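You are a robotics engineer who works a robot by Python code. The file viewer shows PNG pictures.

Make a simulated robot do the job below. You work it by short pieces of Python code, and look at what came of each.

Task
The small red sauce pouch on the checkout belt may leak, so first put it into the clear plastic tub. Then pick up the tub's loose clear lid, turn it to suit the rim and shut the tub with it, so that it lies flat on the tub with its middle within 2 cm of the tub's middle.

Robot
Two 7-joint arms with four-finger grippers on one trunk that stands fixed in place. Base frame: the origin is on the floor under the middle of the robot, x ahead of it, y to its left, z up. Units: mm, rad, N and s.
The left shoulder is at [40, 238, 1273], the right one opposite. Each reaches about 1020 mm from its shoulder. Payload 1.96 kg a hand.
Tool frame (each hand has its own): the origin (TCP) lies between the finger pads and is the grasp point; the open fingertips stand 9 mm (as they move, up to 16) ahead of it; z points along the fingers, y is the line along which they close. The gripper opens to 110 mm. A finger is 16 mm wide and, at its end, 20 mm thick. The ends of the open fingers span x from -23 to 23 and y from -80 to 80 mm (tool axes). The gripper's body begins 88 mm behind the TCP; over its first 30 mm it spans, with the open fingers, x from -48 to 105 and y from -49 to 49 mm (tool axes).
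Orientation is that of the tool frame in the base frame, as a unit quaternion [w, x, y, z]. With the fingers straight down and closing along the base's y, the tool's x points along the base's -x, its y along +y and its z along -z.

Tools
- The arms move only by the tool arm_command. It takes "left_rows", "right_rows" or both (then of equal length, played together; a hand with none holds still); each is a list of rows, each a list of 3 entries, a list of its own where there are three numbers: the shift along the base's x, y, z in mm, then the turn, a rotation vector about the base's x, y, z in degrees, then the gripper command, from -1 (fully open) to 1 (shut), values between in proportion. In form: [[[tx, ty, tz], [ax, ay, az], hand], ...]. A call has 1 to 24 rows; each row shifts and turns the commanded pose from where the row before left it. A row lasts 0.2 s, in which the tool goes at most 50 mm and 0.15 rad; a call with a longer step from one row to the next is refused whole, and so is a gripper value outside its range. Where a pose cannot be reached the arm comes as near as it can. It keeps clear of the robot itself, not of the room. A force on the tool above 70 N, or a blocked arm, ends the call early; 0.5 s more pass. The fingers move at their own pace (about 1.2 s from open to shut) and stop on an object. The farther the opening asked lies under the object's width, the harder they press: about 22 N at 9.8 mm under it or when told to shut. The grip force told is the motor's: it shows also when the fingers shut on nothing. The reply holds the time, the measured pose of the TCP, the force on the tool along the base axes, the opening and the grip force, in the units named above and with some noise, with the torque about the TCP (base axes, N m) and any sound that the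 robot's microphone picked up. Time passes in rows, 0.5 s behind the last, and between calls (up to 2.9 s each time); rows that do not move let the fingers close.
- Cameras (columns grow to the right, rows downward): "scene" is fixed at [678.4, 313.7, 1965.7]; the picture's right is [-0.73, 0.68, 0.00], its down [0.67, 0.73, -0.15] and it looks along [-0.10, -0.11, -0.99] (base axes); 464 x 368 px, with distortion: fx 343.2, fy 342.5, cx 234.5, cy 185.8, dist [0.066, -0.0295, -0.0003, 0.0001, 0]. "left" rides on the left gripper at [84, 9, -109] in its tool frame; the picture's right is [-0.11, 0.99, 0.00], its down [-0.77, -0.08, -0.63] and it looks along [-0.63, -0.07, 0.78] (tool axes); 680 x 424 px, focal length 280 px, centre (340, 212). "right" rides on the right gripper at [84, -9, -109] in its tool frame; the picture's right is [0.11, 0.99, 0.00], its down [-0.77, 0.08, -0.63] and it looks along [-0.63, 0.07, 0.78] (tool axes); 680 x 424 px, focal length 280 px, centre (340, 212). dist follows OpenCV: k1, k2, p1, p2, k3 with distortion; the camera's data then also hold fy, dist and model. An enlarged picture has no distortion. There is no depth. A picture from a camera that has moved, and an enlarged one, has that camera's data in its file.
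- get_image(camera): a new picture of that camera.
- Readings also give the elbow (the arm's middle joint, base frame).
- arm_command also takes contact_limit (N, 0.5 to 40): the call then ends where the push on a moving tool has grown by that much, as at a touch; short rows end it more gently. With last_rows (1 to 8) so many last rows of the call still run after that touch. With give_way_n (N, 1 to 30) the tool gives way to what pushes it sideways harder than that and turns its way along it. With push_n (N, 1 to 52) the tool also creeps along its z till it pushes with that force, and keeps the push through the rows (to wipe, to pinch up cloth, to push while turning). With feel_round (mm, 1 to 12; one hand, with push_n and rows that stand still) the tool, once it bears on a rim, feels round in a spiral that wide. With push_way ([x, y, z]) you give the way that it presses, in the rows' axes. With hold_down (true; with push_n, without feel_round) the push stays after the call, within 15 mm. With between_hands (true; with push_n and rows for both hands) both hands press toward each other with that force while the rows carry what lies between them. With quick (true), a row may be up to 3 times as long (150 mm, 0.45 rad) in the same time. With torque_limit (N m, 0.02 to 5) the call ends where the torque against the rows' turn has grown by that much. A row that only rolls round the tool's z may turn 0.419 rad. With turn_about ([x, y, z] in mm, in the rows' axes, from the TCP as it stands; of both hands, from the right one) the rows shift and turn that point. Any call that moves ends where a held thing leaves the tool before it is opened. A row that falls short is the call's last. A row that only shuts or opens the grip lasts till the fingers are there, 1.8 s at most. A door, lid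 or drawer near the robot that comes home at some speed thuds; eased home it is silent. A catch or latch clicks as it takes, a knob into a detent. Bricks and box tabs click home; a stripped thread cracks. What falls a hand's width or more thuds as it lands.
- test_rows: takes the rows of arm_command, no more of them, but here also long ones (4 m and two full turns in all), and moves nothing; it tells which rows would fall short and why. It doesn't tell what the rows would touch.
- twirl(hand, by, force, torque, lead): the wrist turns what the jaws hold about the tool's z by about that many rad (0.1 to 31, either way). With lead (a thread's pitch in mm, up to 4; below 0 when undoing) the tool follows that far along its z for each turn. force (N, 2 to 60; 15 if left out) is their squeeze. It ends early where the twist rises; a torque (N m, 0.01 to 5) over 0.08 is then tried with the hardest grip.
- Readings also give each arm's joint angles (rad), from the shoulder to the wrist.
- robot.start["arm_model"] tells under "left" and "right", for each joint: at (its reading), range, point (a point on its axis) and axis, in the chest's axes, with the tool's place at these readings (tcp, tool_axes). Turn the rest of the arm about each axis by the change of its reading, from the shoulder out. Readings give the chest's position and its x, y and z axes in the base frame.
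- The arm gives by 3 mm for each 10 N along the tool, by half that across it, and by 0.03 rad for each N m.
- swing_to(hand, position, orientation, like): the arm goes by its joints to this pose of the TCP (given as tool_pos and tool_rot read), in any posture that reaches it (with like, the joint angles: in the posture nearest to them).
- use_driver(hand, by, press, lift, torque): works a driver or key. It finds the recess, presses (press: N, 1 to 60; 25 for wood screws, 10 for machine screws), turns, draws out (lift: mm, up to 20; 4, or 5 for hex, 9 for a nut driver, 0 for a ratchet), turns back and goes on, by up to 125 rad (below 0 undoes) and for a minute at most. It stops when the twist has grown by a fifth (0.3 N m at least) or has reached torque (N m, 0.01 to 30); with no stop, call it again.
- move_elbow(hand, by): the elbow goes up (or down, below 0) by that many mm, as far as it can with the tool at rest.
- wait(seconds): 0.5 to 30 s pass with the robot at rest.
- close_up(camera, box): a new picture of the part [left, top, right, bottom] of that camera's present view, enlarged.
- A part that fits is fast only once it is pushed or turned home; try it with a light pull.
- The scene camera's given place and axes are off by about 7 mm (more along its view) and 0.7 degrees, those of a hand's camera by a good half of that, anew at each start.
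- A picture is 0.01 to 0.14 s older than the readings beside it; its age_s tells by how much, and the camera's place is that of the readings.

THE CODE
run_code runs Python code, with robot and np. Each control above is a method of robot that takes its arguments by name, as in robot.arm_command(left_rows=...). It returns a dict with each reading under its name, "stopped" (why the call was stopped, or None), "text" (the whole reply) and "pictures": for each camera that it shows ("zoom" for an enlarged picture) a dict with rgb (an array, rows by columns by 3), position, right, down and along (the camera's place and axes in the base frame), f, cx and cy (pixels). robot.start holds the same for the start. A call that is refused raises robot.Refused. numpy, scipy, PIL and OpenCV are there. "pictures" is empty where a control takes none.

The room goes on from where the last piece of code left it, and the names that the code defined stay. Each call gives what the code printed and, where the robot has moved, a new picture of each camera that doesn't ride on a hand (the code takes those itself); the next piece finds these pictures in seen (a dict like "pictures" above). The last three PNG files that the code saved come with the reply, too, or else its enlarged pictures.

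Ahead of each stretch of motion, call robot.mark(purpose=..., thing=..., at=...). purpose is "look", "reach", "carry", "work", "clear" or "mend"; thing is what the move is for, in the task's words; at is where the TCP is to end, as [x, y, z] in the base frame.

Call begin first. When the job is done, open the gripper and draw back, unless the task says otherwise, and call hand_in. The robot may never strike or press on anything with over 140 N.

Request:
begin()

```text
The code runs in /workdir/runs/start0.
t: 0.0
left_tool_pos: [370.1, 376.5, 1218.9]
left_tool_rot: [0.0, -0.2, 0.98, 0.0]
left_wrist_force: [-0.3, -0.3, -0.2]
left_ft_torque: [0.03, 0.01, 0.0]
left_gripper_width: 110.1
left_grasp_force: 0.0
left_joint angles: [-0.147, 2.218, 0.295, 2.285, -1.428, 1.475, -2.403]
left_elbow: [110.0, 582.6, 1541.6]
right_tool_pos: [365.1, 0.0, 1203.1]
right_tool_rot: [-0.001, -0.199, 0.98, 0.001]
right_wrist_force: [-0.5, 0.3, 0.5]
right_ft_torque: [0.01, -0.01, -0.02]
right_gripper_width: 110.1
right_grasp_force: 0.1
right_joint angles: [1.712, 0.25, -1.234, 2.175, -2.044, 2.244, -2.361]
right_elbow: [472.3, -320.7, 1346.7]
chest position: [0.0, 1.0, 1272.9]
chest axes: [[1.0, 0.0, 0.0], [0.0, 1.0, 0.0], [0.0, 0.0, 1.0]]
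at 0 s; pictures: scene
```

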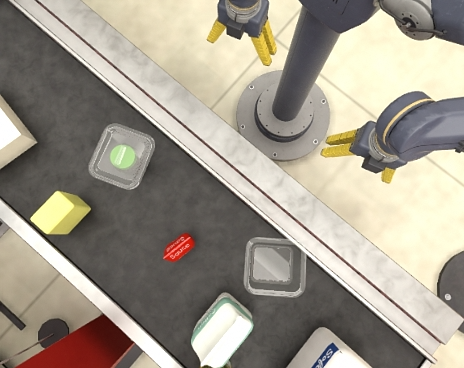

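```python
print(robot.start.keys())
for k,v in robot.start.items():
    if k!='pictures': print(k,v)
from PIL import Image
def save(p,name): Image.fromarray(p['rgb']).save(name)
sc=robot.start['pictures']['scene']
print({k:v for k,v in sc.items() if k!='rgb'})
Z={}
for n,b in dict(lid=[75,110,170,205],tub=[230,220,325,315],pouch=[140,210,220,290]).items():
    r=robot.close_up(camera='scene',box=b)
    Z[n]=r['pictures']['zoom']; save(Z[n],n+'.png')
    print({k:v for k,v in Z[n].items() if k!='rgb'},Z[n]['rgb'].shape)
```

```text
dict_keys(['stopped', 'text', 't', 'left_tool_pos', 'left_tool_rot', 'left_wrist_force', 'left_ft_torque', 'left_gripper_width', 'left_grasp_force', 'left_joint angles', 'left_elbow', 'right_tool_pos', 'right_tool_rot', 'right_wrist_force', 'right_ft_torque', 'right_gripper_width', 'right_grasp_force', 'right_joint angles', 'right_elbow', 'chest position', 'chest axes', 'pictures', 'arm_model'])
stopped None
text t: 0.0
left_tool_pos: [370.1, 376.5, 1218.9]
left_tool_rot: [0.0, -0.2, 0.98, 0.0]
left_wrist_force: [-0.3, -0.3, -0.2]
left_ft_torque: [0.03, 0.01, 0.0]
left_gripper_width: 110.1
left_grasp_force: 0.0
left_joint angles: [-0.147, 2.218, 0.295, 2.285, -1.428, 1.475, -2.403]
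left_elbow: [110.0, 582.6, 1541.6]
right_tool_pos: [365.1, 0.0, 1203.1]
right_tool_rot: [-0.001, -0.199, 0.98, 0.001]
right_wrist_force: [-0.5, 0.3, 0.5]
right_ft_torque: [0.01, -0.01, -0.02]
right_gripper_width: 110.1
right_grasp_force: 0.1
right_joint angles: [1.712, 0.25, -1.234, 2.175, -2.044, 2.244, -2.361]
right_elbow: [472.3, -320.7, 1346.7]
chest position: [0.0, 1.0, 1272.9]
chest axes: [[1.0, 0.0, 0.0], [0.0, 1.0, 0.0], [0.0, 0.0, 1.0]]
t 0.0
left_tool_pos [370.1, 376.5, 1218.9]
left_tool_rot [0.0, -0.2, 0.98, 0.0]
left_wrist_force [-0.3, -0.3, -0.2]
left_ft_torque [0.03, 0.01, 0.0]
left_gripper_width 110.1
left_grasp_force 0.0
left_joint angles [-0.147, 2.218, 0.295, 2.285, -1.428, 1.475, -2.403]
left_elbow [110.0, 582.6, 1541.6]
right_tool_pos [365.1, 0.0, 1203.1]
right_tool_rot [-0.001, -0.199, 0.98, 0.001]
right_wrist_force [-0.5, 0.3, 0.5]
right_ft_torque [0.01, -0.01, -0.02]
right_gripper_width 110.1
right_grasp_force 0.1
right_joint angles [1.712, 0.25, -1.234, 2.175, -2.044, 2.244, -2.361]
right_elbow [472.3, -320.7, 1346.7]
chest position [0.0, 1.0, 1272.9]
chest axes [[1.0, 0.0, 0.0], [0.0, 1.0, 0.0], [0.0, 0.0, 1.0]]
arm_model {'left': {'at': [-0.14608, 2.21831, 0.29548, 2.28394, -1.42785, 1.47498, -2.40297], 'range': [[-1.15192, 2.96706], [-0.40143, 2.56563], [-2.56563, 2.56563], [0.03491, 2.51327], [-2.86234, 2.86234], [-2.86234, 2.86234], [-3.00197, 3.00197]], 'point': [[40.0, 161.1, 0.0], [40.0, 238.3, 0.0], [51.7, 344.2, 79.2], [111.3, 585.5, 267.1], [209.9, 529.7, 248.6], [369.6, 376.8, 173.4], [369.6, 376.8, 118.4]], 'axis': [[0.0, -1.0, 0.0], [0.9893, 0.0, -0.1456], [-0.0878, -0.7976, -0.5967], [0.1771, 0.577, -0.7973], [-0.684, 0.6546, 0.3219], [0.2863, 0.8172, 0.5002], [-0.0002, 0.0, 1.0]], 'slides': [False, False, False, False, False, False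, False], 'tcp': [369.7, 376.8, -54.5], 'tool_axes': [[-0.9205, -0.3909, -0.0002], [-0.3909, 0.9205, 0.0], [0.0002, 0.0, -1.0]]}, 'right': {'at': [1.71199, 0.25028, -1.23342, 2.17381, -2.04361, 2.24467, -2.36143], 'range': [[-1.15192, 2.96706], [-0.40143, 2.56563], [-2.56563, 2.56563], [0.03491, 2.51327], [-2.86234, 2.86234], [-2.86234, 2.86234], [-3.00197, 3.00197]], 'point': [[40.0, -161.1, 0.0], [40.0, -238.3, 0.0], [167.3, -271.2, 18.1], [470.6, -317.7, 72.2], [457.1, -209.1, 106.9], [365.6, -0.4, 158.2], [365.5, -0.3, 103.2]], 'axis': [[0.0, -1.0, 0.0], [0.1407, 0.0, -0.9901], [0.9592, -0.2478, 0.1363], [-0.2139, -0.3206, 0.9227], [-0.3917, 0.8935, 0.2197], [-0.8014, 0.3309, -0.4982], [-0.0019, 0.0013, -1.0]], 'slides': [False, False, False, False, False, False, False], 'tcp': [365.2, -0.1, -69.7], 'tool_axes': [[-0.9213, -0.3888, 0.0013], [-0.3888, 0.9213, 0.0019], [-0.0019, 0.0013, -1.0]]}}
{'position': array([ 678.4,  313.7, 1965.7]), 'right': array([-0.7343,  0.6788,  0.    ]), 'down': array([ 0.6713,  0.7262, -0.1485]), 'along': array([-0.1008, -0.109 , -0.9889]), 'f': 343.2, 'cx': 234.5, 'cy': 185.8, 'fy': 342.5, 'dist': array([ 0.066 , -0.0295, -0.0003,  0.0001,  0.    ]), 'model': 'radial', 'age_s': 0.097}
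{'position': array([ 678.4,  313.7, 1965.7]), 'right': array([-0.7343,  0.6788,  0.    ]), 'down': array([ 0.6713,  0.7262, -0.1485]), 'along': array([-0.1008, -0.109 , -0.9889]), 'f': 1353.7, 'cx': 669.2, 'cy': 298.0, 'age_s': 0.095} (374, 464, 3)
{'position': array([ 678.4,  313.7, 1965.7]), 'right': array([-0.7343,  0.6788,  0.    ]), 'down': array([ 0.6713,  0.7262, -0.1485]), 'along': array([-0.1008, -0.109 , -0.9889]), 'f': 1360.7, 'cx': 62.3, 'cy': -135.4, 'age_s': 0.095} (374, 464, 3)
{'position': array([ 678.4,  313.7, 1965.7]), 'right': array([-0.7343,  0.6788,  0.    ]), 'down': array([ 0.6713,  0.7262, -0.1485]), 'along': array([-0.1008, -0.109 , -0.9889]), 'f': 1608.8, 'cx': 486.2, 'cy': -113.2, 'age_s': 0.095} (374, 464, 3)
at 0 s; pictures: lid.png, tub.png, pouch.png
```

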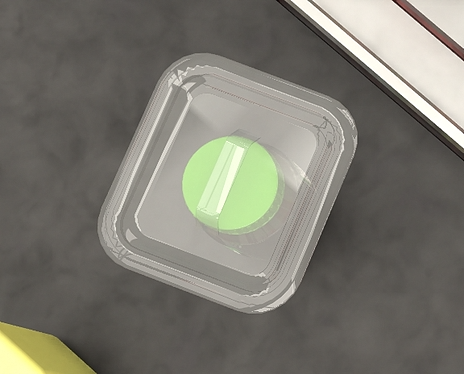

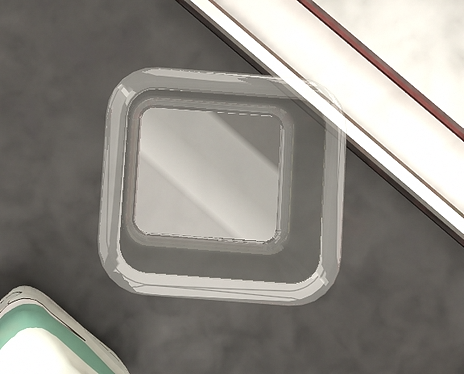

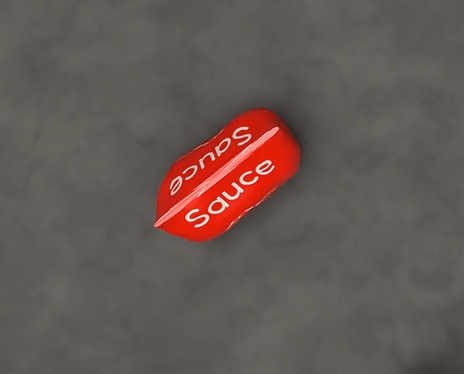

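```python
P={}
for c in ['left','right','scene']:
    r=robot.get_image(camera=c); P[c]=r['pictures'][c]; 
    print({k:v for k,v in P[c].items() if k!='rgb'})
Image.fromarray(P['scene']['rgb']).resize((1392,1104),Image.LANCZOS).save('scene.png')
save(P['left'],'left.png');save(P['right'],'right.png')
```

```text
{'position': array([ 289.2,  354. , 1327.7]), 'right': array([-2.907e-01,  9.568e-01, -5.000e-04]), 'down': array([0.7428, 0.2259, 0.6303]), 'along': array([ 0.6032,  0.1829, -0.7763]), 'f': 280.4, 'cx': 340.0, 'cy': 212.0, 'age_s': 0.106}
{'position': array([ 293.9,  -39.3, 1312.7]), 'right': array([-0.484 ,  0.875 ,  0.0011]), 'down': array([0.6805, 0.3757, 0.629 ]), 'along': array([ 0.55  ,  0.3052, -0.7774]), 'f': 280.4, 'cx': 340.0, 'cy': 212.0, 'age_s': 0.107}
{'position': array([ 678.4,  313.7, 1965.7]), 'right': array([-0.7343,  0.6788,  0.    ]), 'down': array([ 0.6713,  0.7262, -0.1485]), 'along': array([-0.1008, -0.109 , -0.9889]), 'f': 343.2, 'cx': 234.5, 'cy': 185.8, 'fy': 342.5, 'dist': array([ 0.066 , -0.0295, -0.0003,  0.0001,  0.    ]), 'model': 'radial', 'age_s': 0.095}
at 0 s; pictures: scene.png, left.png, right.png
```

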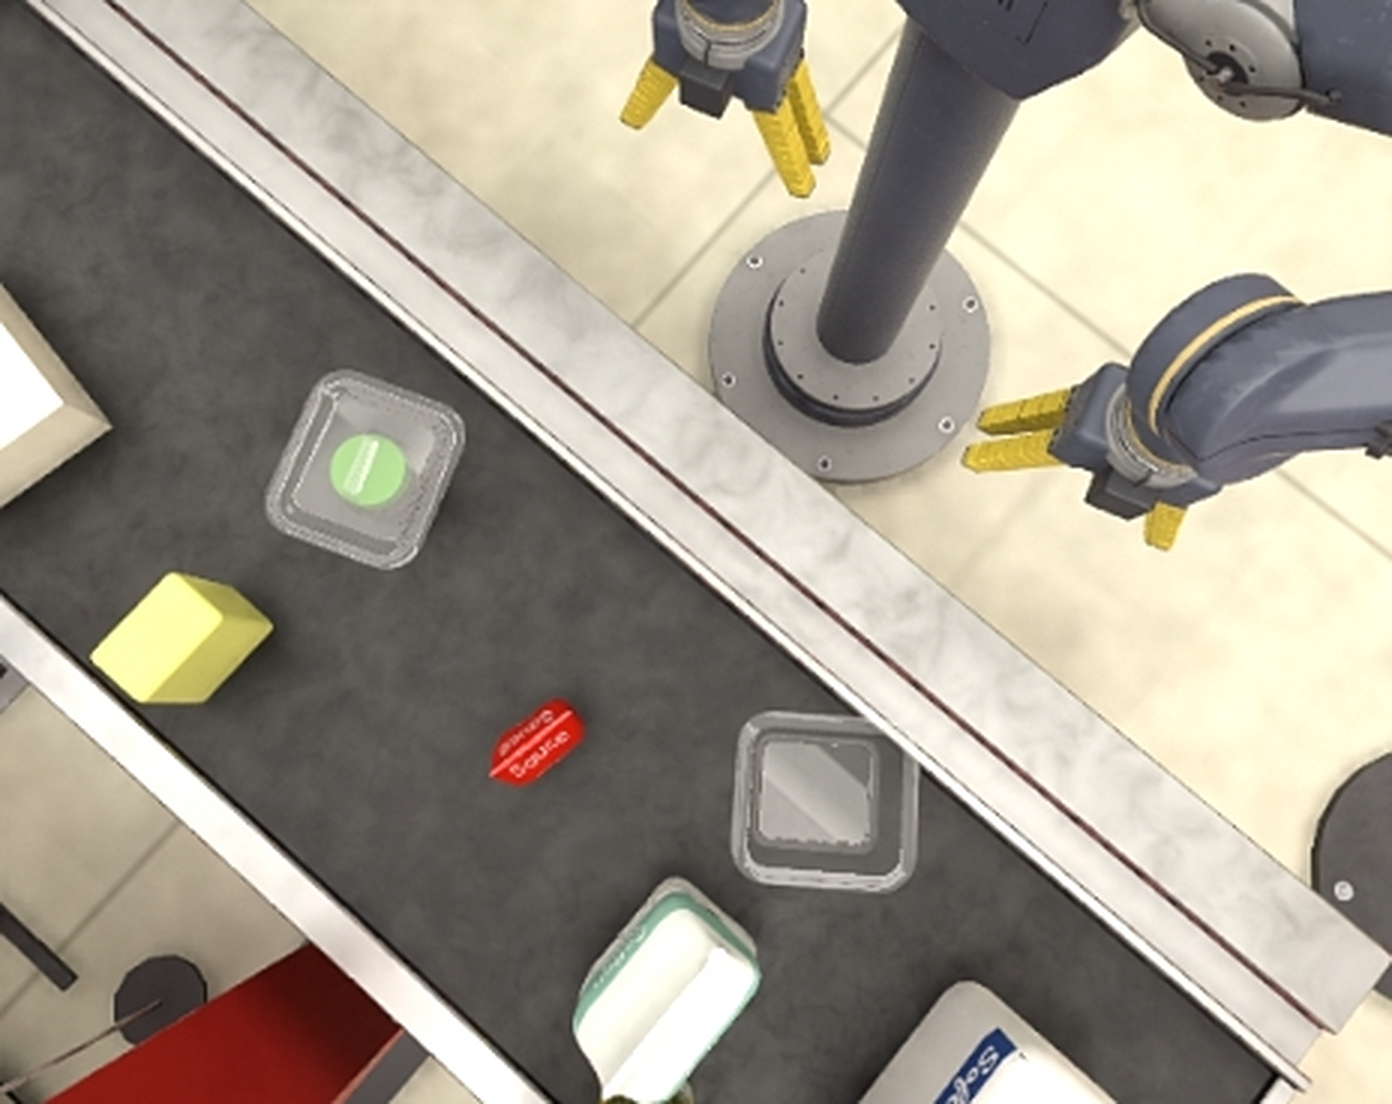

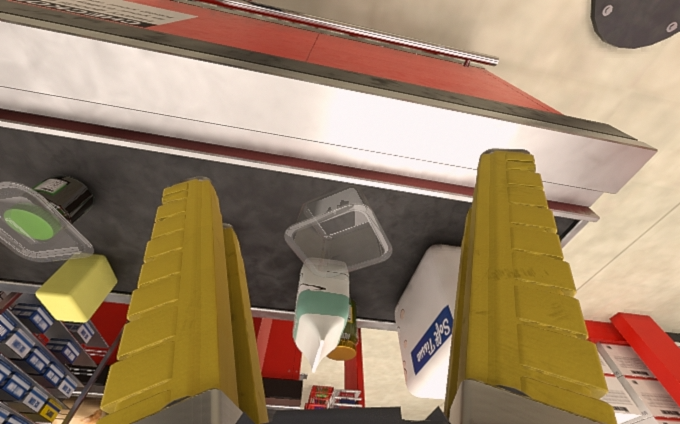

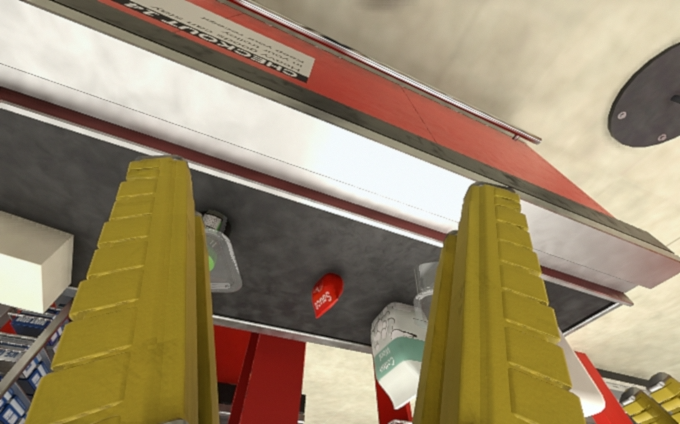

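```python
for n,c,b in [('Llid','left',[0,165,140,275]),('Ltub','left',[260,175,420,285]),('Rpouch','right',[270,255,390,330])]:
    r=robot.close_up(camera=c,box=b)
    Z[n]=r['pictures']['zoom']; save(Z[n],n+'.png')
    print({k:v for k,v in Z[n].items() if k!='rgb'},Z[n]['rgb'].shape)
```

```text
{'position': array([ 289.2,  354. , 1327.7]), 'right': array([-2.907e-01,  9.568e-01, -5.000e-04]), 'down': array([0.7428, 0.2259, 0.6303]), 'along': array([ 0.6032,  0.1829, -0.7763]), 'f': 1080.9, 'cx': 1310.5, 'cy': 181.2, 'age_s': 0.106} (424, 680, 3)
{'position': array([ 289.2,  354. , 1327.7]), 'right': array([-2.907e-01,  9.568e-01, -5.000e-04]), 'down': array([0.7428, 0.2259, 0.6303]), 'along': array([ 0.6032,  0.1829, -0.7763]), 'f': 1080.9, 'cx': 340.0, 'cy': 142.6, 'age_s': 0.106} (424, 680, 3)
{'position': array([ 293.9,  -39.3, 1312.7]), 'right': array([-0.484 ,  0.875 ,  0.0011]), 'down': array([0.6805, 0.3757, 0.629 ]), 'along': array([ 0.55  ,  0.3052, -0.7774]), 'f': 1585.3, 'cx': 396.5, 'cy': -243.1, 'age_s': 0.107} (424, 680, 3)
at 0 s; pictures: Llid.png, Ltub.png, Rpouch.png
```

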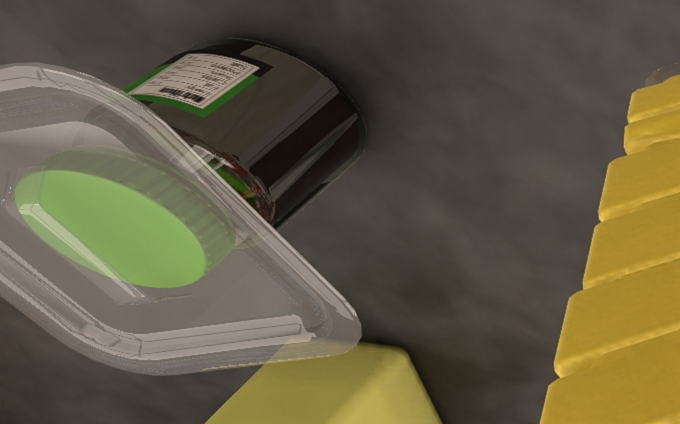

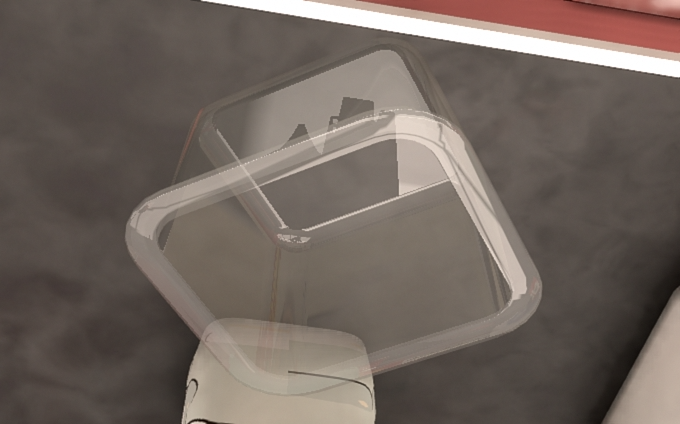

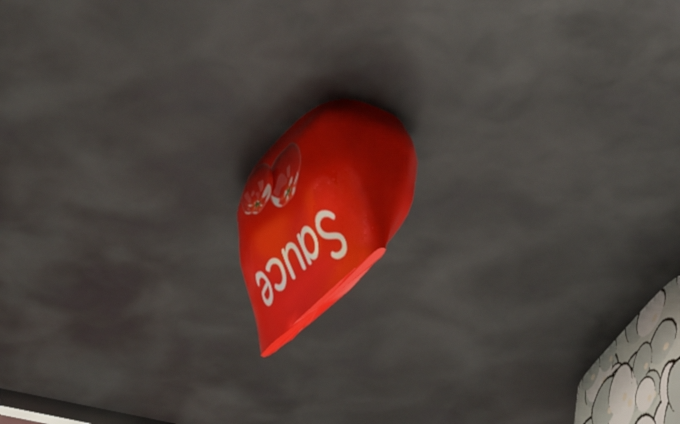

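```python
def ray(p,u,v):
    d=p['along']+p['right']*(u-p['cx'])/p['f']+p['down']*(v-p['cy'])/p.get('fy',p['f'])
    return np.array(p['position'],float),d/np.linalg.norm(d)
def tri(*obs):
    A=np.zeros((3,3));b=np.zeros(3);rs=[ray(*o) for o in obs]
    for o,d in rs:
        M=np.eye(3)-np.outer(d,d);A+=M;b+=M@o
    x=np.linalg.solve(A,b)
    return x.round(1),[round(float(np.linalg.norm(np.cross(x-o,d))),1) for o,d in rs]
def onz(p,u,v,z):
    o,d=ray(p,u,v);return o+d*(z-o[2])/d[2]
def proj(p,X):
    X=np.asarray(X,float)-p['position'];z=X@p['along']
    return np.stack([p['cx']+p['f']*(X@p['right'])/z,p['cy']+p['f']*(X@p['down'])/z],-1)
print(tri((Z['pouch'],154,226),(Z['Rpouch'],263,355)))
print(tri((Z['pouch'],279,127),(Z['Rpouch'],384,250)))
print('cap',tri((Z['lid'],230,183),(Z['Llid'],111,229)))
print('tub rim c',tri((Z['tub'],222,186),(Z['Ltub'],335,255)))
print('tub bottom c',tri((Z['tub'],208,175),(Z['Ltub'],335,148)))
for n,c,b in [('Llid2','left',[0,190,95,250]),('Rlid','right',[160,200,290,300]),('lid2','scene',[88,122,158,192])]:
    r=robot.close_up(camera=c,box=b)
    Z[n]=r['pictures']['zoom']; 
    im=Image.fromarray(Z[n]['rgb']); im.resize((im.width*2,im.height*2),Image.LANCZOS).save(n+'.png')
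    print({k:v for k,v in Z[n].items() if k!='rgb'},Z[n]['rgb'].shape)
```

```text
(array([871.7, 216.5, 943.8]), [1.2, 1.2])
(array([774.2, 223.4, 946.6]), [1.9, 1.9])
cap (array([764.6, -84.8, 956.1]), [6.2, 6.2])
tub rim c (array([649.8, 457.6, 951.8]), [3.1, 3.1])
tub bottom c (array([649.7, 456.3, 869.6]), [4.0, 4.0])
{'position': array([ 289.2,  354. , 1327.7]), 'right': array([-2.907e-01,  9.568e-01, -5.000e-04]), 'down': array([0.7428, 0.2259, 0.6303]), 'along': array([ 0.6032,  0.1829, -0.7763]), 'f': 1981.6, 'cx': 2402.7, 'cy': 155.5, 'age_s': 0.106} (424, 680, 3)
{'position': array([ 293.9,  -39.3, 1312.7]), 'right': array([-0.484 ,  0.875 ,  0.0011]), 'down': array([0.6805, 0.3757, 0.629 ]), 'along': array([ 0.55  ,  0.3052, -0.7774]), 'f': 1189.0, 'cx': 827.6, 'cy': 50.9, 'age_s': 0.107} (424, 680, 3)
{'position': array([ 678.4,  313.7, 1965.7]), 'right': array([-0.7343,  0.6788,  0.    ]), 'down': array([ 0.6713,  0.7262, -0.1485]), 'along': array([-0.1008, -0.109 , -0.9889]), 'f': 1837.1, 'cx': 823.6, 'cy': 340.3, 'age_s': 0.095} (374, 464, 3)
at 0 s; pictures: Llid2.png, Rlid.png, lid2.png
```

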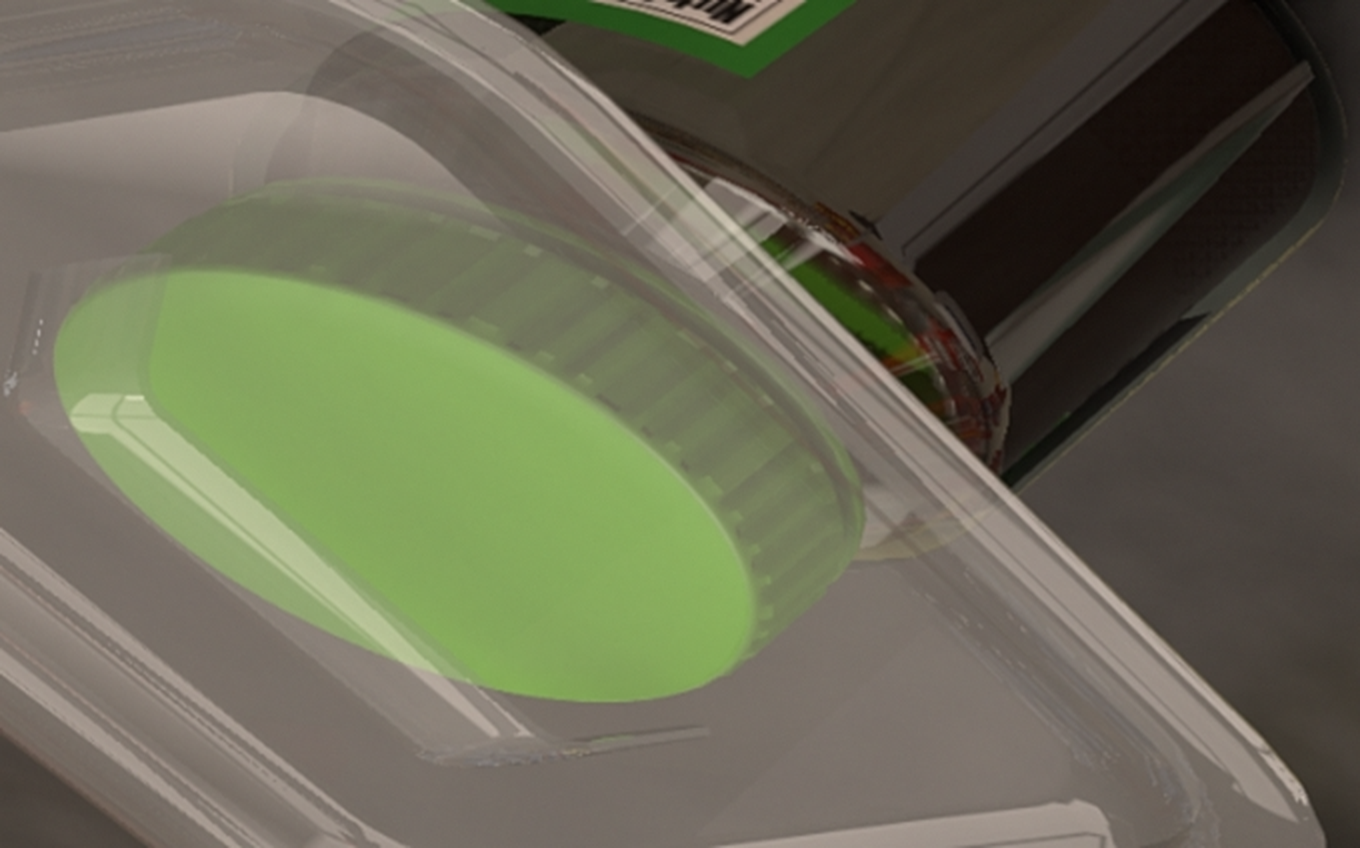

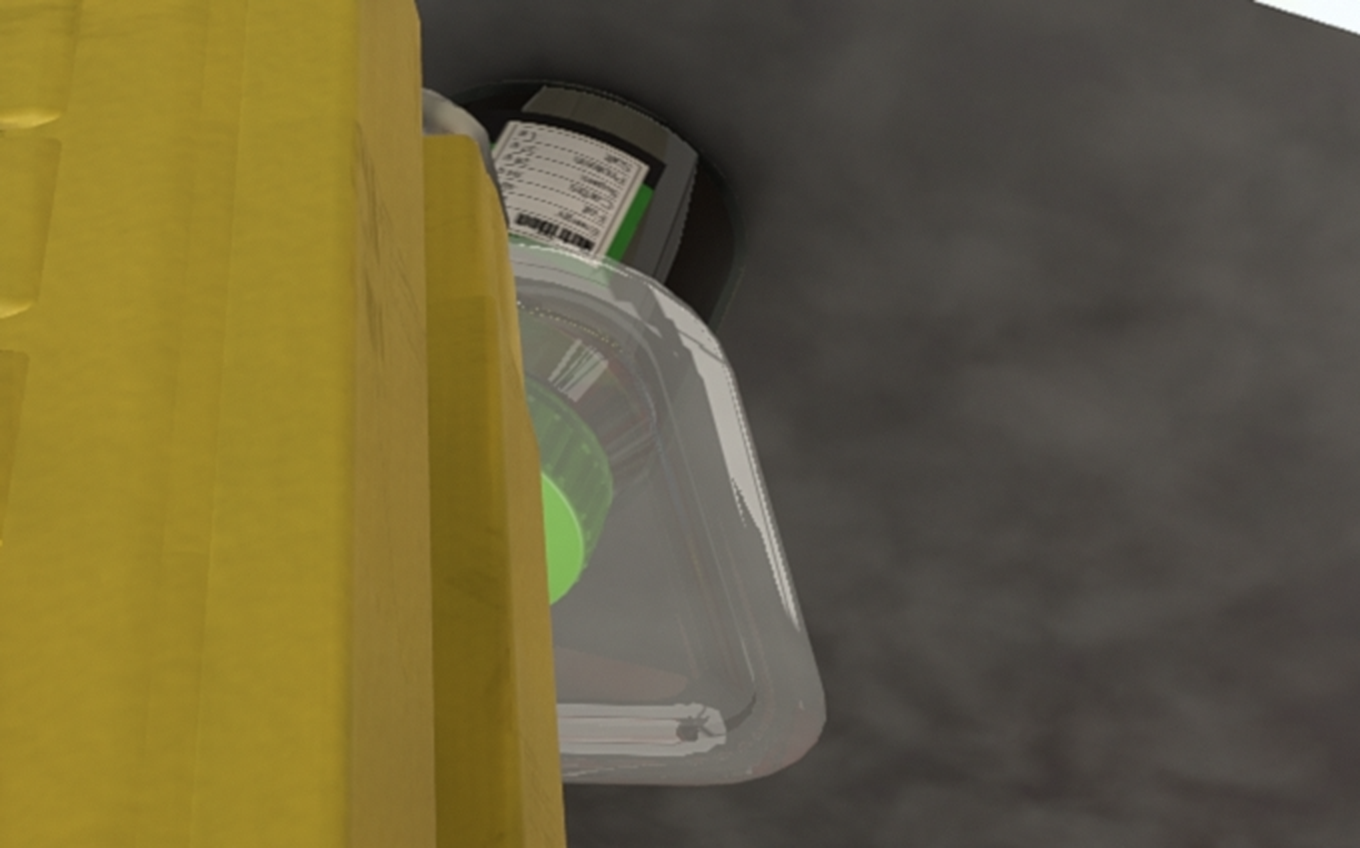

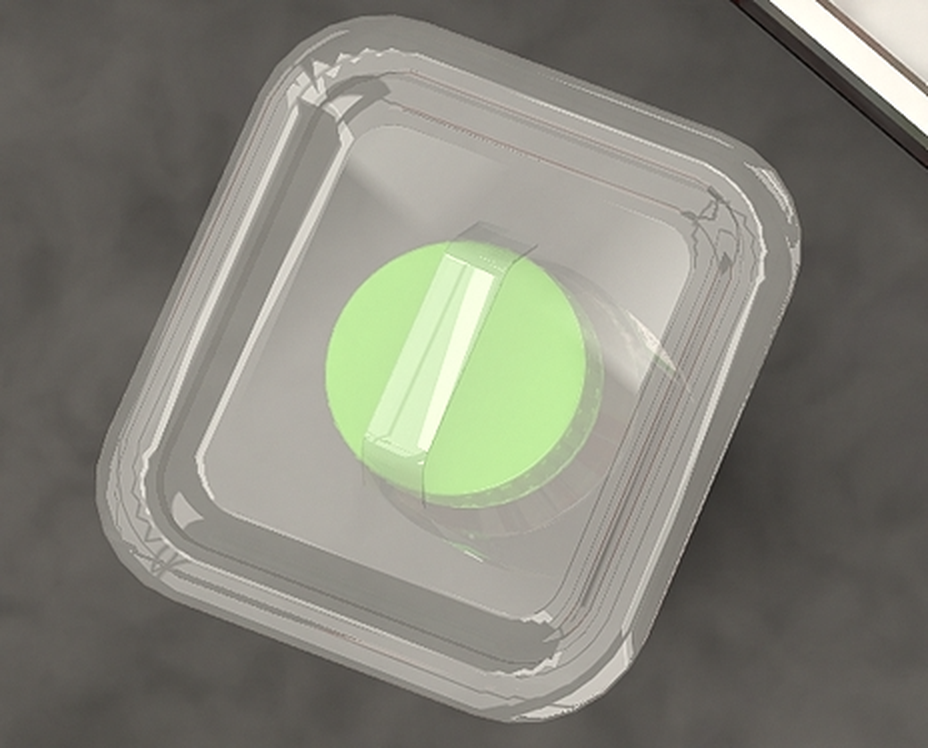

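```python
def zoom(n,c,b,s=2):
    r=robot.close_up(camera=c,box=b)
    Z[n]=r['pictures']['zoom']
    im=Image.fromarray(Z[n]['rgb']); im.resize((im.width*s,im.height*s),Image.LANCZOS).save(n+'.png')
    return Z[n]
zoom('tub2','scene',[238,230,312,304],3)
zoom('Ltub2','left',[275,182,402,282])
zoom('Rtub','right',[390,245,480,325])
```

```text
at 0 s; pictures: tub2.png, Ltub2.png, Rtub.png
```

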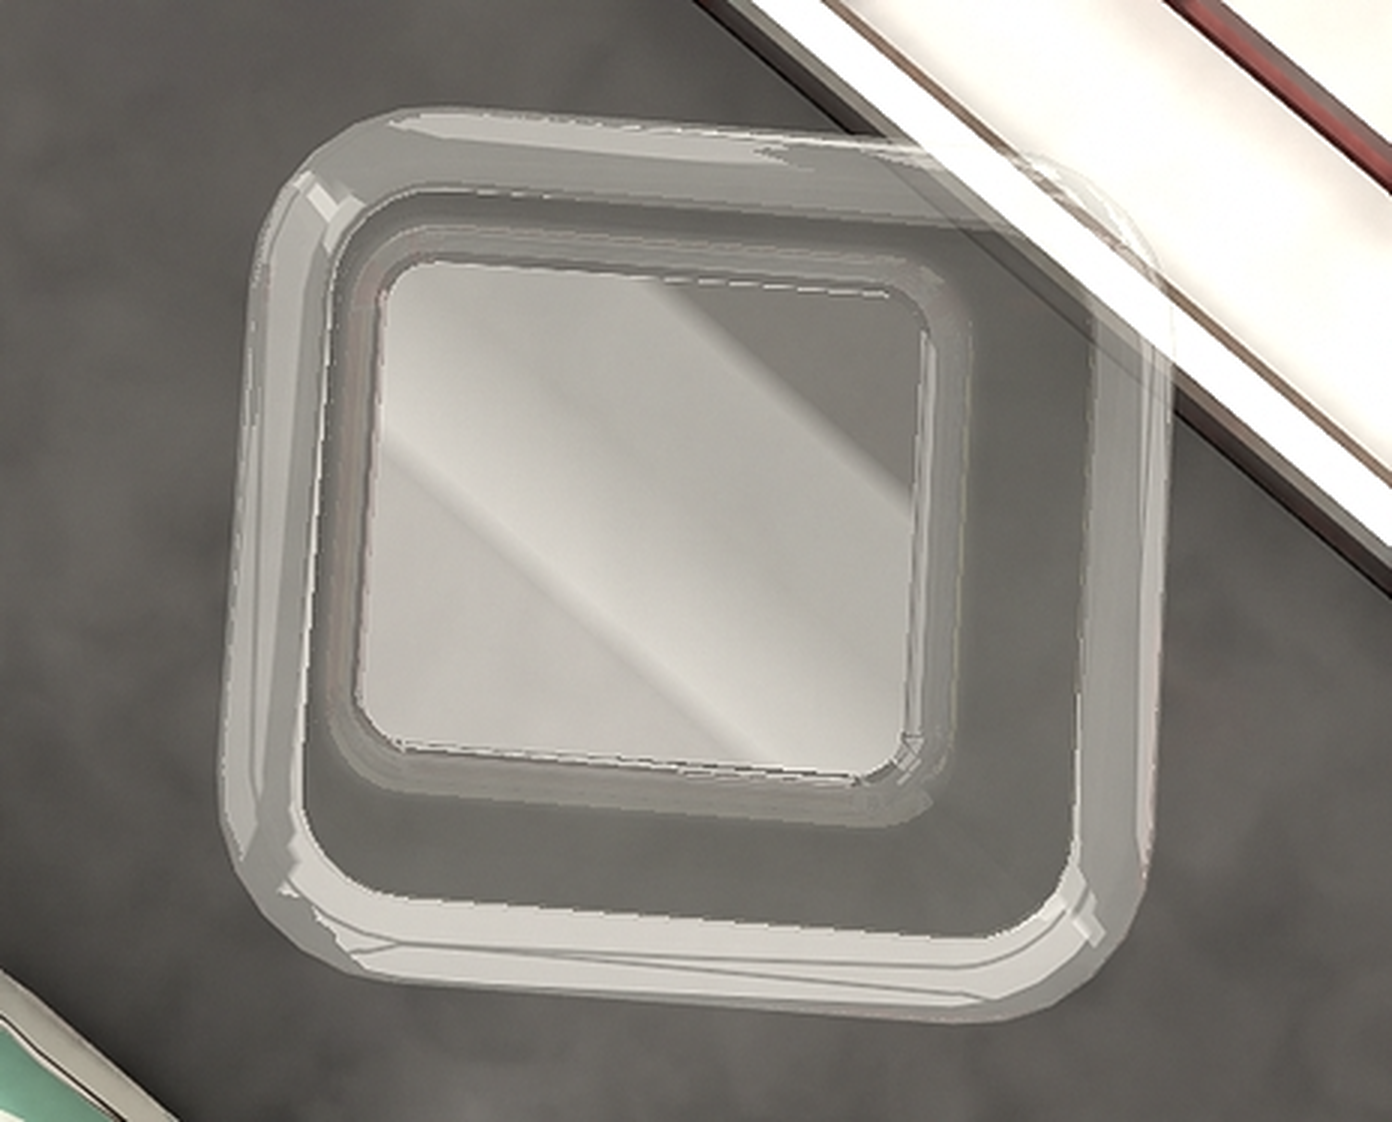

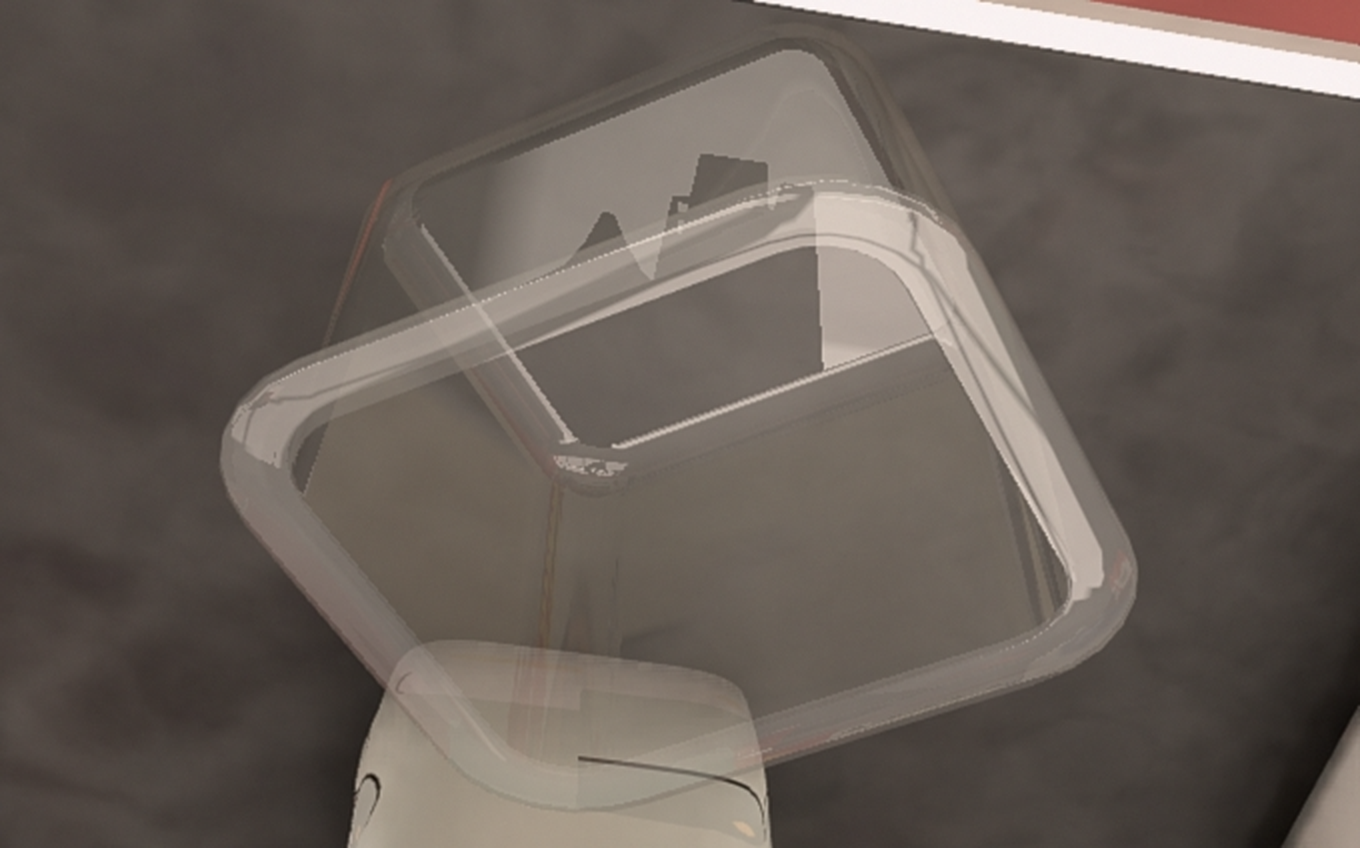

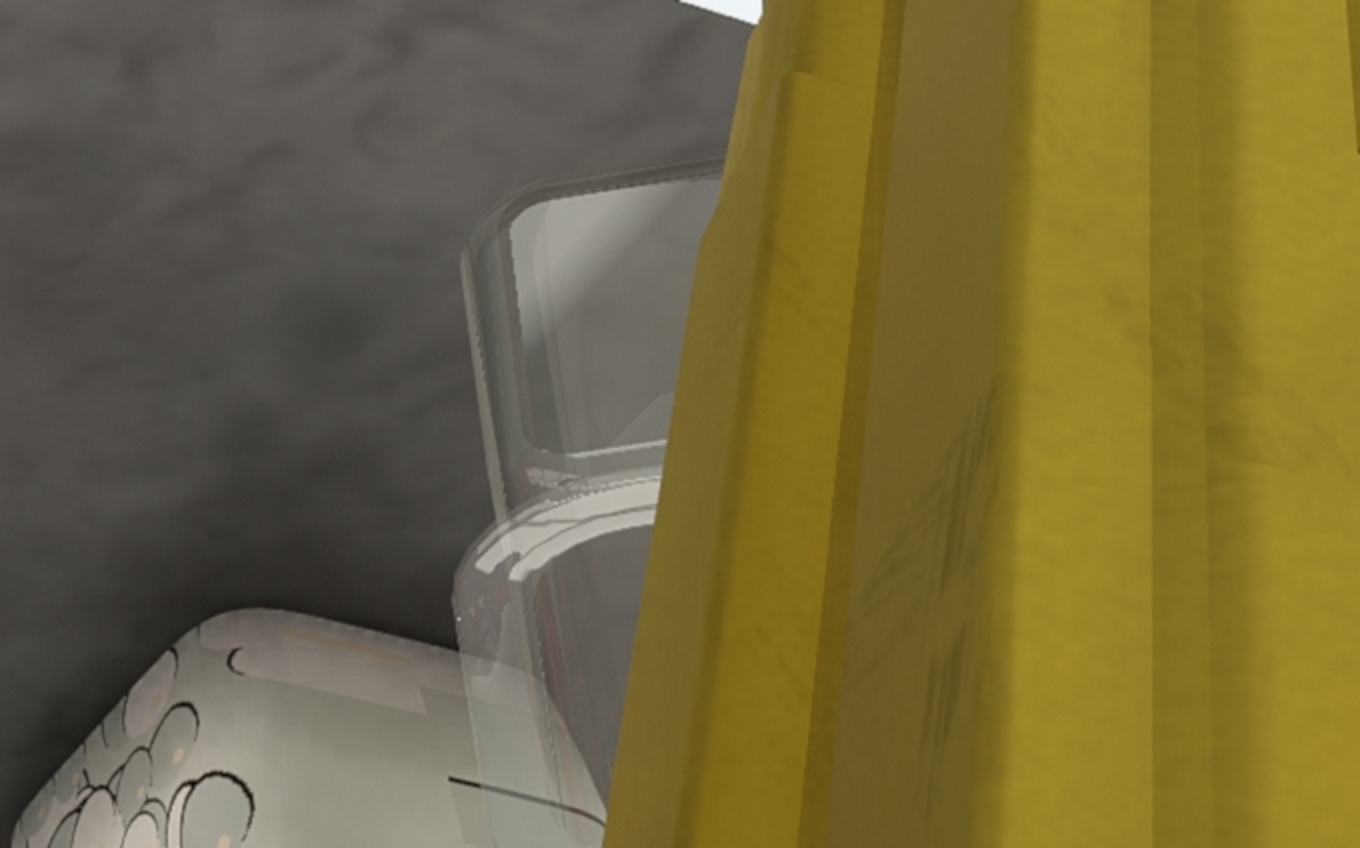

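```python
from scipy.optimize import least_squares
from scipy.spatial.transform import Rotation as Rot
def sdf(P2,cx,cy,th,a,b,r):
    c,s=np.cos(th),np.sin(th);d=P2-[cx,cy]
    q=np.abs(np.stack([d[:,0]*c+d[:,1]*s,-d[:,0]*s+d[:,1]*c],1))-[a/2-r,b/2-r]
    return np.linalg.norm(np.maximum(q,0),axis=1)+np.minimum(q.max(1),0)-r
def back(p,pts,s,z): return np.array([onz(p,u/s,v/s,z)[:2] for u,v in pts])
def fit(obs,x0,z=None):
    def f(x):
        zz=x[6] if z is None else z
        return np.concatenate([sdf(back(p,pts,s,zz),*x[:6]) for p,pts,s in obs])
    r=least_squares(f,x0 if z is None else x0[:6]);x=r.x.copy();x[2]=np.degrees(x[2])
    return x.round(1),np.sqrt(np.mean(r.fun**2)).round(2)
T_out_S=[(450,107),(650,119),(850,133),(1174,420),(1165,620),(1154,820),(1100,967),(980,1023),(700,1003),(400,983),(265,912),(219,800),(233,550),(250,290),(300,168)]
T_in_S=[(470,190),(700,207),(950,227),(1093,380),(1084,600),(1074,830),(1045,905),(970,938),(700,919),(400,897),(330,865),(303,790),(316,550),(332,290),(365,217)]
T_bot_S=[(460,261),(660,277),(880,294),(922,350),(912,550),(902,730),(840,775),(640,759),(420,741),(359,680),(371,500),(386,310)]
T_out_L=[(330,346),(550,262),(740,194),(840,179),(940,213),(1040,380),(1125,540),(1137,585),(1100,650),(1030,684),(800,757),(650,800),(570,809),(480,784),(350,648),(240,515),(220,460),(250,392)]
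T_in_L=[(340,412),(560,330),(770,254),(830,246),(900,280),(980,420),(1060,555),(1070,595),(1030,634),(800,705),(580,770),(510,750),(400,618),(310,505),(294,465)]
T_bot_L=[(440,177),(600,117),(770,55),(800,50),(830,72),(880,165),(900,345),(760,395),(630,444),(570,433),(500,330),(420,220)]
T_out_R=[(660,467),(570,484),(500,520),(460,570),(453,610),(465,700),(485,820)]
T_in_R=[(650,525),(580,543),(540,575),(535,620),(555,760)]
T_bot_R=[(715,175),(620,190),(545,203),(512,230),(517,330),(523,425),(560,455),(660,441)]
for nm,S,L,R_,z0 in [('out',T_out_S,T_out_L,T_out_R,950),('in',T_in_S,T_in_L,T_in_R,950),('bot',T_bot_S,T_bot_L,T_bot_R,865)]:
    x0=[650,457,np.radians(-47),170,160,25,z0]
    print(nm,'S+L',fit([(Z['tub2'],S,3),(Z['Ltub2'],L,2)],x0))
    print(nm,'L+R',fit([(Z['Rtub'],R_,2),(Z['Ltub2'],L,2)],x0))
    print(nm,'S+R',fit([(Z['Rtub'],R_,2),(Z['tub2'],S,3)],x0))
    print(nm,'S',fit([(Z['tub2'],S,3)],x0,z0))
    print(nm,'L',fit([(Z['Ltub2'],L,2)],x0,z0))
L_out_S=[(390,15),(450,29),(600,84),(730,134),(785,180),(801,240),(785,310),(715,475),(645,640),(605,700),(540,723),(470,712),(320,655),(170,595),(115,550),(96,490),(110,420),(180,255),(255,90),(300,38)]
for z in (955,965,975): print(fit([(Z['lid2'],L_out_S,2)],[765,-85,np.radians(25),175,165,25],z))
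```

```text
out S+L (array([649. , 457.5, -47.5, 173. , 160.1,  35.9, 962.3]), np.float64(3.26))
out L+R (array([659. , 464.2, -46.5, 180.8, 162.5,  41.1, 952.8]), np.float64(2.32))
out S+R (array([650.4, 451.7, -46.7, 177. , 160.1,  38.3, 964.8]), np.float64(1.45))
out S (array([649. , 454.6, -46.8, 176.6, 162.8,  36.6]), np.float64(0.2))
out L (array([660.2, 465.4, -47.5, 176.9, 165.4,  37.2]), np.float64(0.42))
in S+L (array([649.1, 457.5, -47.6, 142.4, 128.3,  18.9, 962. ]), np.float64(3.28))
in L+R (array([657.6, 464.3, -45.7, 148.7, 130. ,  27.5, 954.5]), np.float64(2.36))
in S+R (array([650.2, 451.9, -46.4, 145.1, 128.9,  20.7, 966.9]), np.float64(1.2))
in S (array([649.1, 454.9, -46.8, 145.5, 131.5,  19.8]), np.float64(0.16))
in L (array([660.6, 465.5, -47.4, 145.3, 131.5,  20. ]), np.float64(0.54))
bot S+L (array([648.5, 456.2, -47.5, 111.5,  98.4,  18.1, 869.1]), np.float64(3.44))
bot L+R (array([658.7, 464. , -44.9, 116.9,  97.9,   4.1, 859.5]), np.float64(3.11))
bot S+R (array([650.4, 450.2, -47.4, 113. ,  96.1,   7.3, 873.5]), np.float64(1.48))
bot S (array([649.3, 452.2, -47.3, 111.2,  97.1,   9.2]), np.float64(0.09))
bot L (array([651. , 463. , -47.7, 109.1,  98.6,  10.7]), np.float64(0.55))
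(array([761.6, -93.5,  26.8, 178.7, 165.9,  36.7]), np.float64(0.63))
(array([760.8, -89.4,  26.8, 177. , 164.2,  36.3]), np.float64(0.62))
(array([759.9, -85.4,  26.8, 175.2, 162.6,  35.9]), np.float64(0.62))
at 0 s; pictures: none, as the robot has not moved
```

```python
zoom('bag','scene',[170,280,280,368],2)
zoom('Lbag','left',[250,245,410,385],2)
zoom('pouch2','scene',[150,222,210,272],3)
def pose(r,h='left'):
    q=r[h+'_tool_rot'];return np.array(r[h+'_tool_pos'],float),Rot.from_quat([q[1],q[2],q[3],q[0]])
R0=Rot.from_matrix(np.diag([-1.,1,-1]))
def ori(yaw,lean=0): return Rot.from_euler('z',yaw,degrees=True)*Rot.from_euler('y',-lean,degrees=True)*R0
print(ori(0,12).as_matrix().round(2))
p0,r0=pose(robot.start)
def longrows(p,r,ws):
    rows=[]
    for q,s in ws:
        q=np.array(q,float);rows.append([(q-p).tolist(),(s*r.inv()).as_rotvec(degrees=True).tolist(),-1]);p,r=q,s
    return rows
for lean in (0,6,10,14):
    ws=[([780,223,1060],ori(-4,lean)),([823,220,900],ori(-4,lean)),([815,220,1030],ori(-4,lean)),([652,458,1030],ori(-47,lean)),([652,458,905],ori(-47,lean)),([652,458,1060],ori(-47,lean)),([750,-90,1080],ori(27,lean)),([762,-87,980],ori(27,lean)),([755,-87,1040],ori(27,lean)),([652,458,1030],ori(-47,lean)),([652,458,970],ori(-47,lean))]
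    print(lean,robot.test_rows(left_rows=longrows(p0,r0,ws))['text'])
```

```text
[[-0.98  0.    0.21]
 [ 0.    1.    0.  ]
 [-0.21  0.   -0.98]]
0 left hand would fall short: row 1, 2, 3, 4, 5, 6, 7, 8, 9, 10, 11 (row 1: joint 1, 2 at its end (1 is at the shoulder); short by 121.0 mm and 0.122 rad; another posture of the arm reaches the last pose)
6 left hand would fall short: row 1, 2, 3, 4, 5, 6, 7, 8, 9, 10, 11 (row 1: joint 1, 2 at its end (1 is at the shoulder); short by 106.0 mm and 0.122 rad; another posture of the arm reaches the last pose)
10 left hand would fall short: row 1, 2, 3, 4, 5, 6, 7, 8, 9, 10, 11 (row 1: joint 1, 2 at its end (1 is at the shoulder); short by 96.0 mm and 0.105 rad; another posture of the arm reaches the last pose)
14 left hand would fall short: row 1, 2, 3, 4, 5, 6, 7, 8, 9, 10, 11 (row 1: joint 1, 2 at its end (1 is at the shoulder); short by 86.0 mm and 0.087 rad; another posture of the arm reaches the last pose)
at 0 s; pictures: scene, bag.png, Lbag.png, pouch2.png
```

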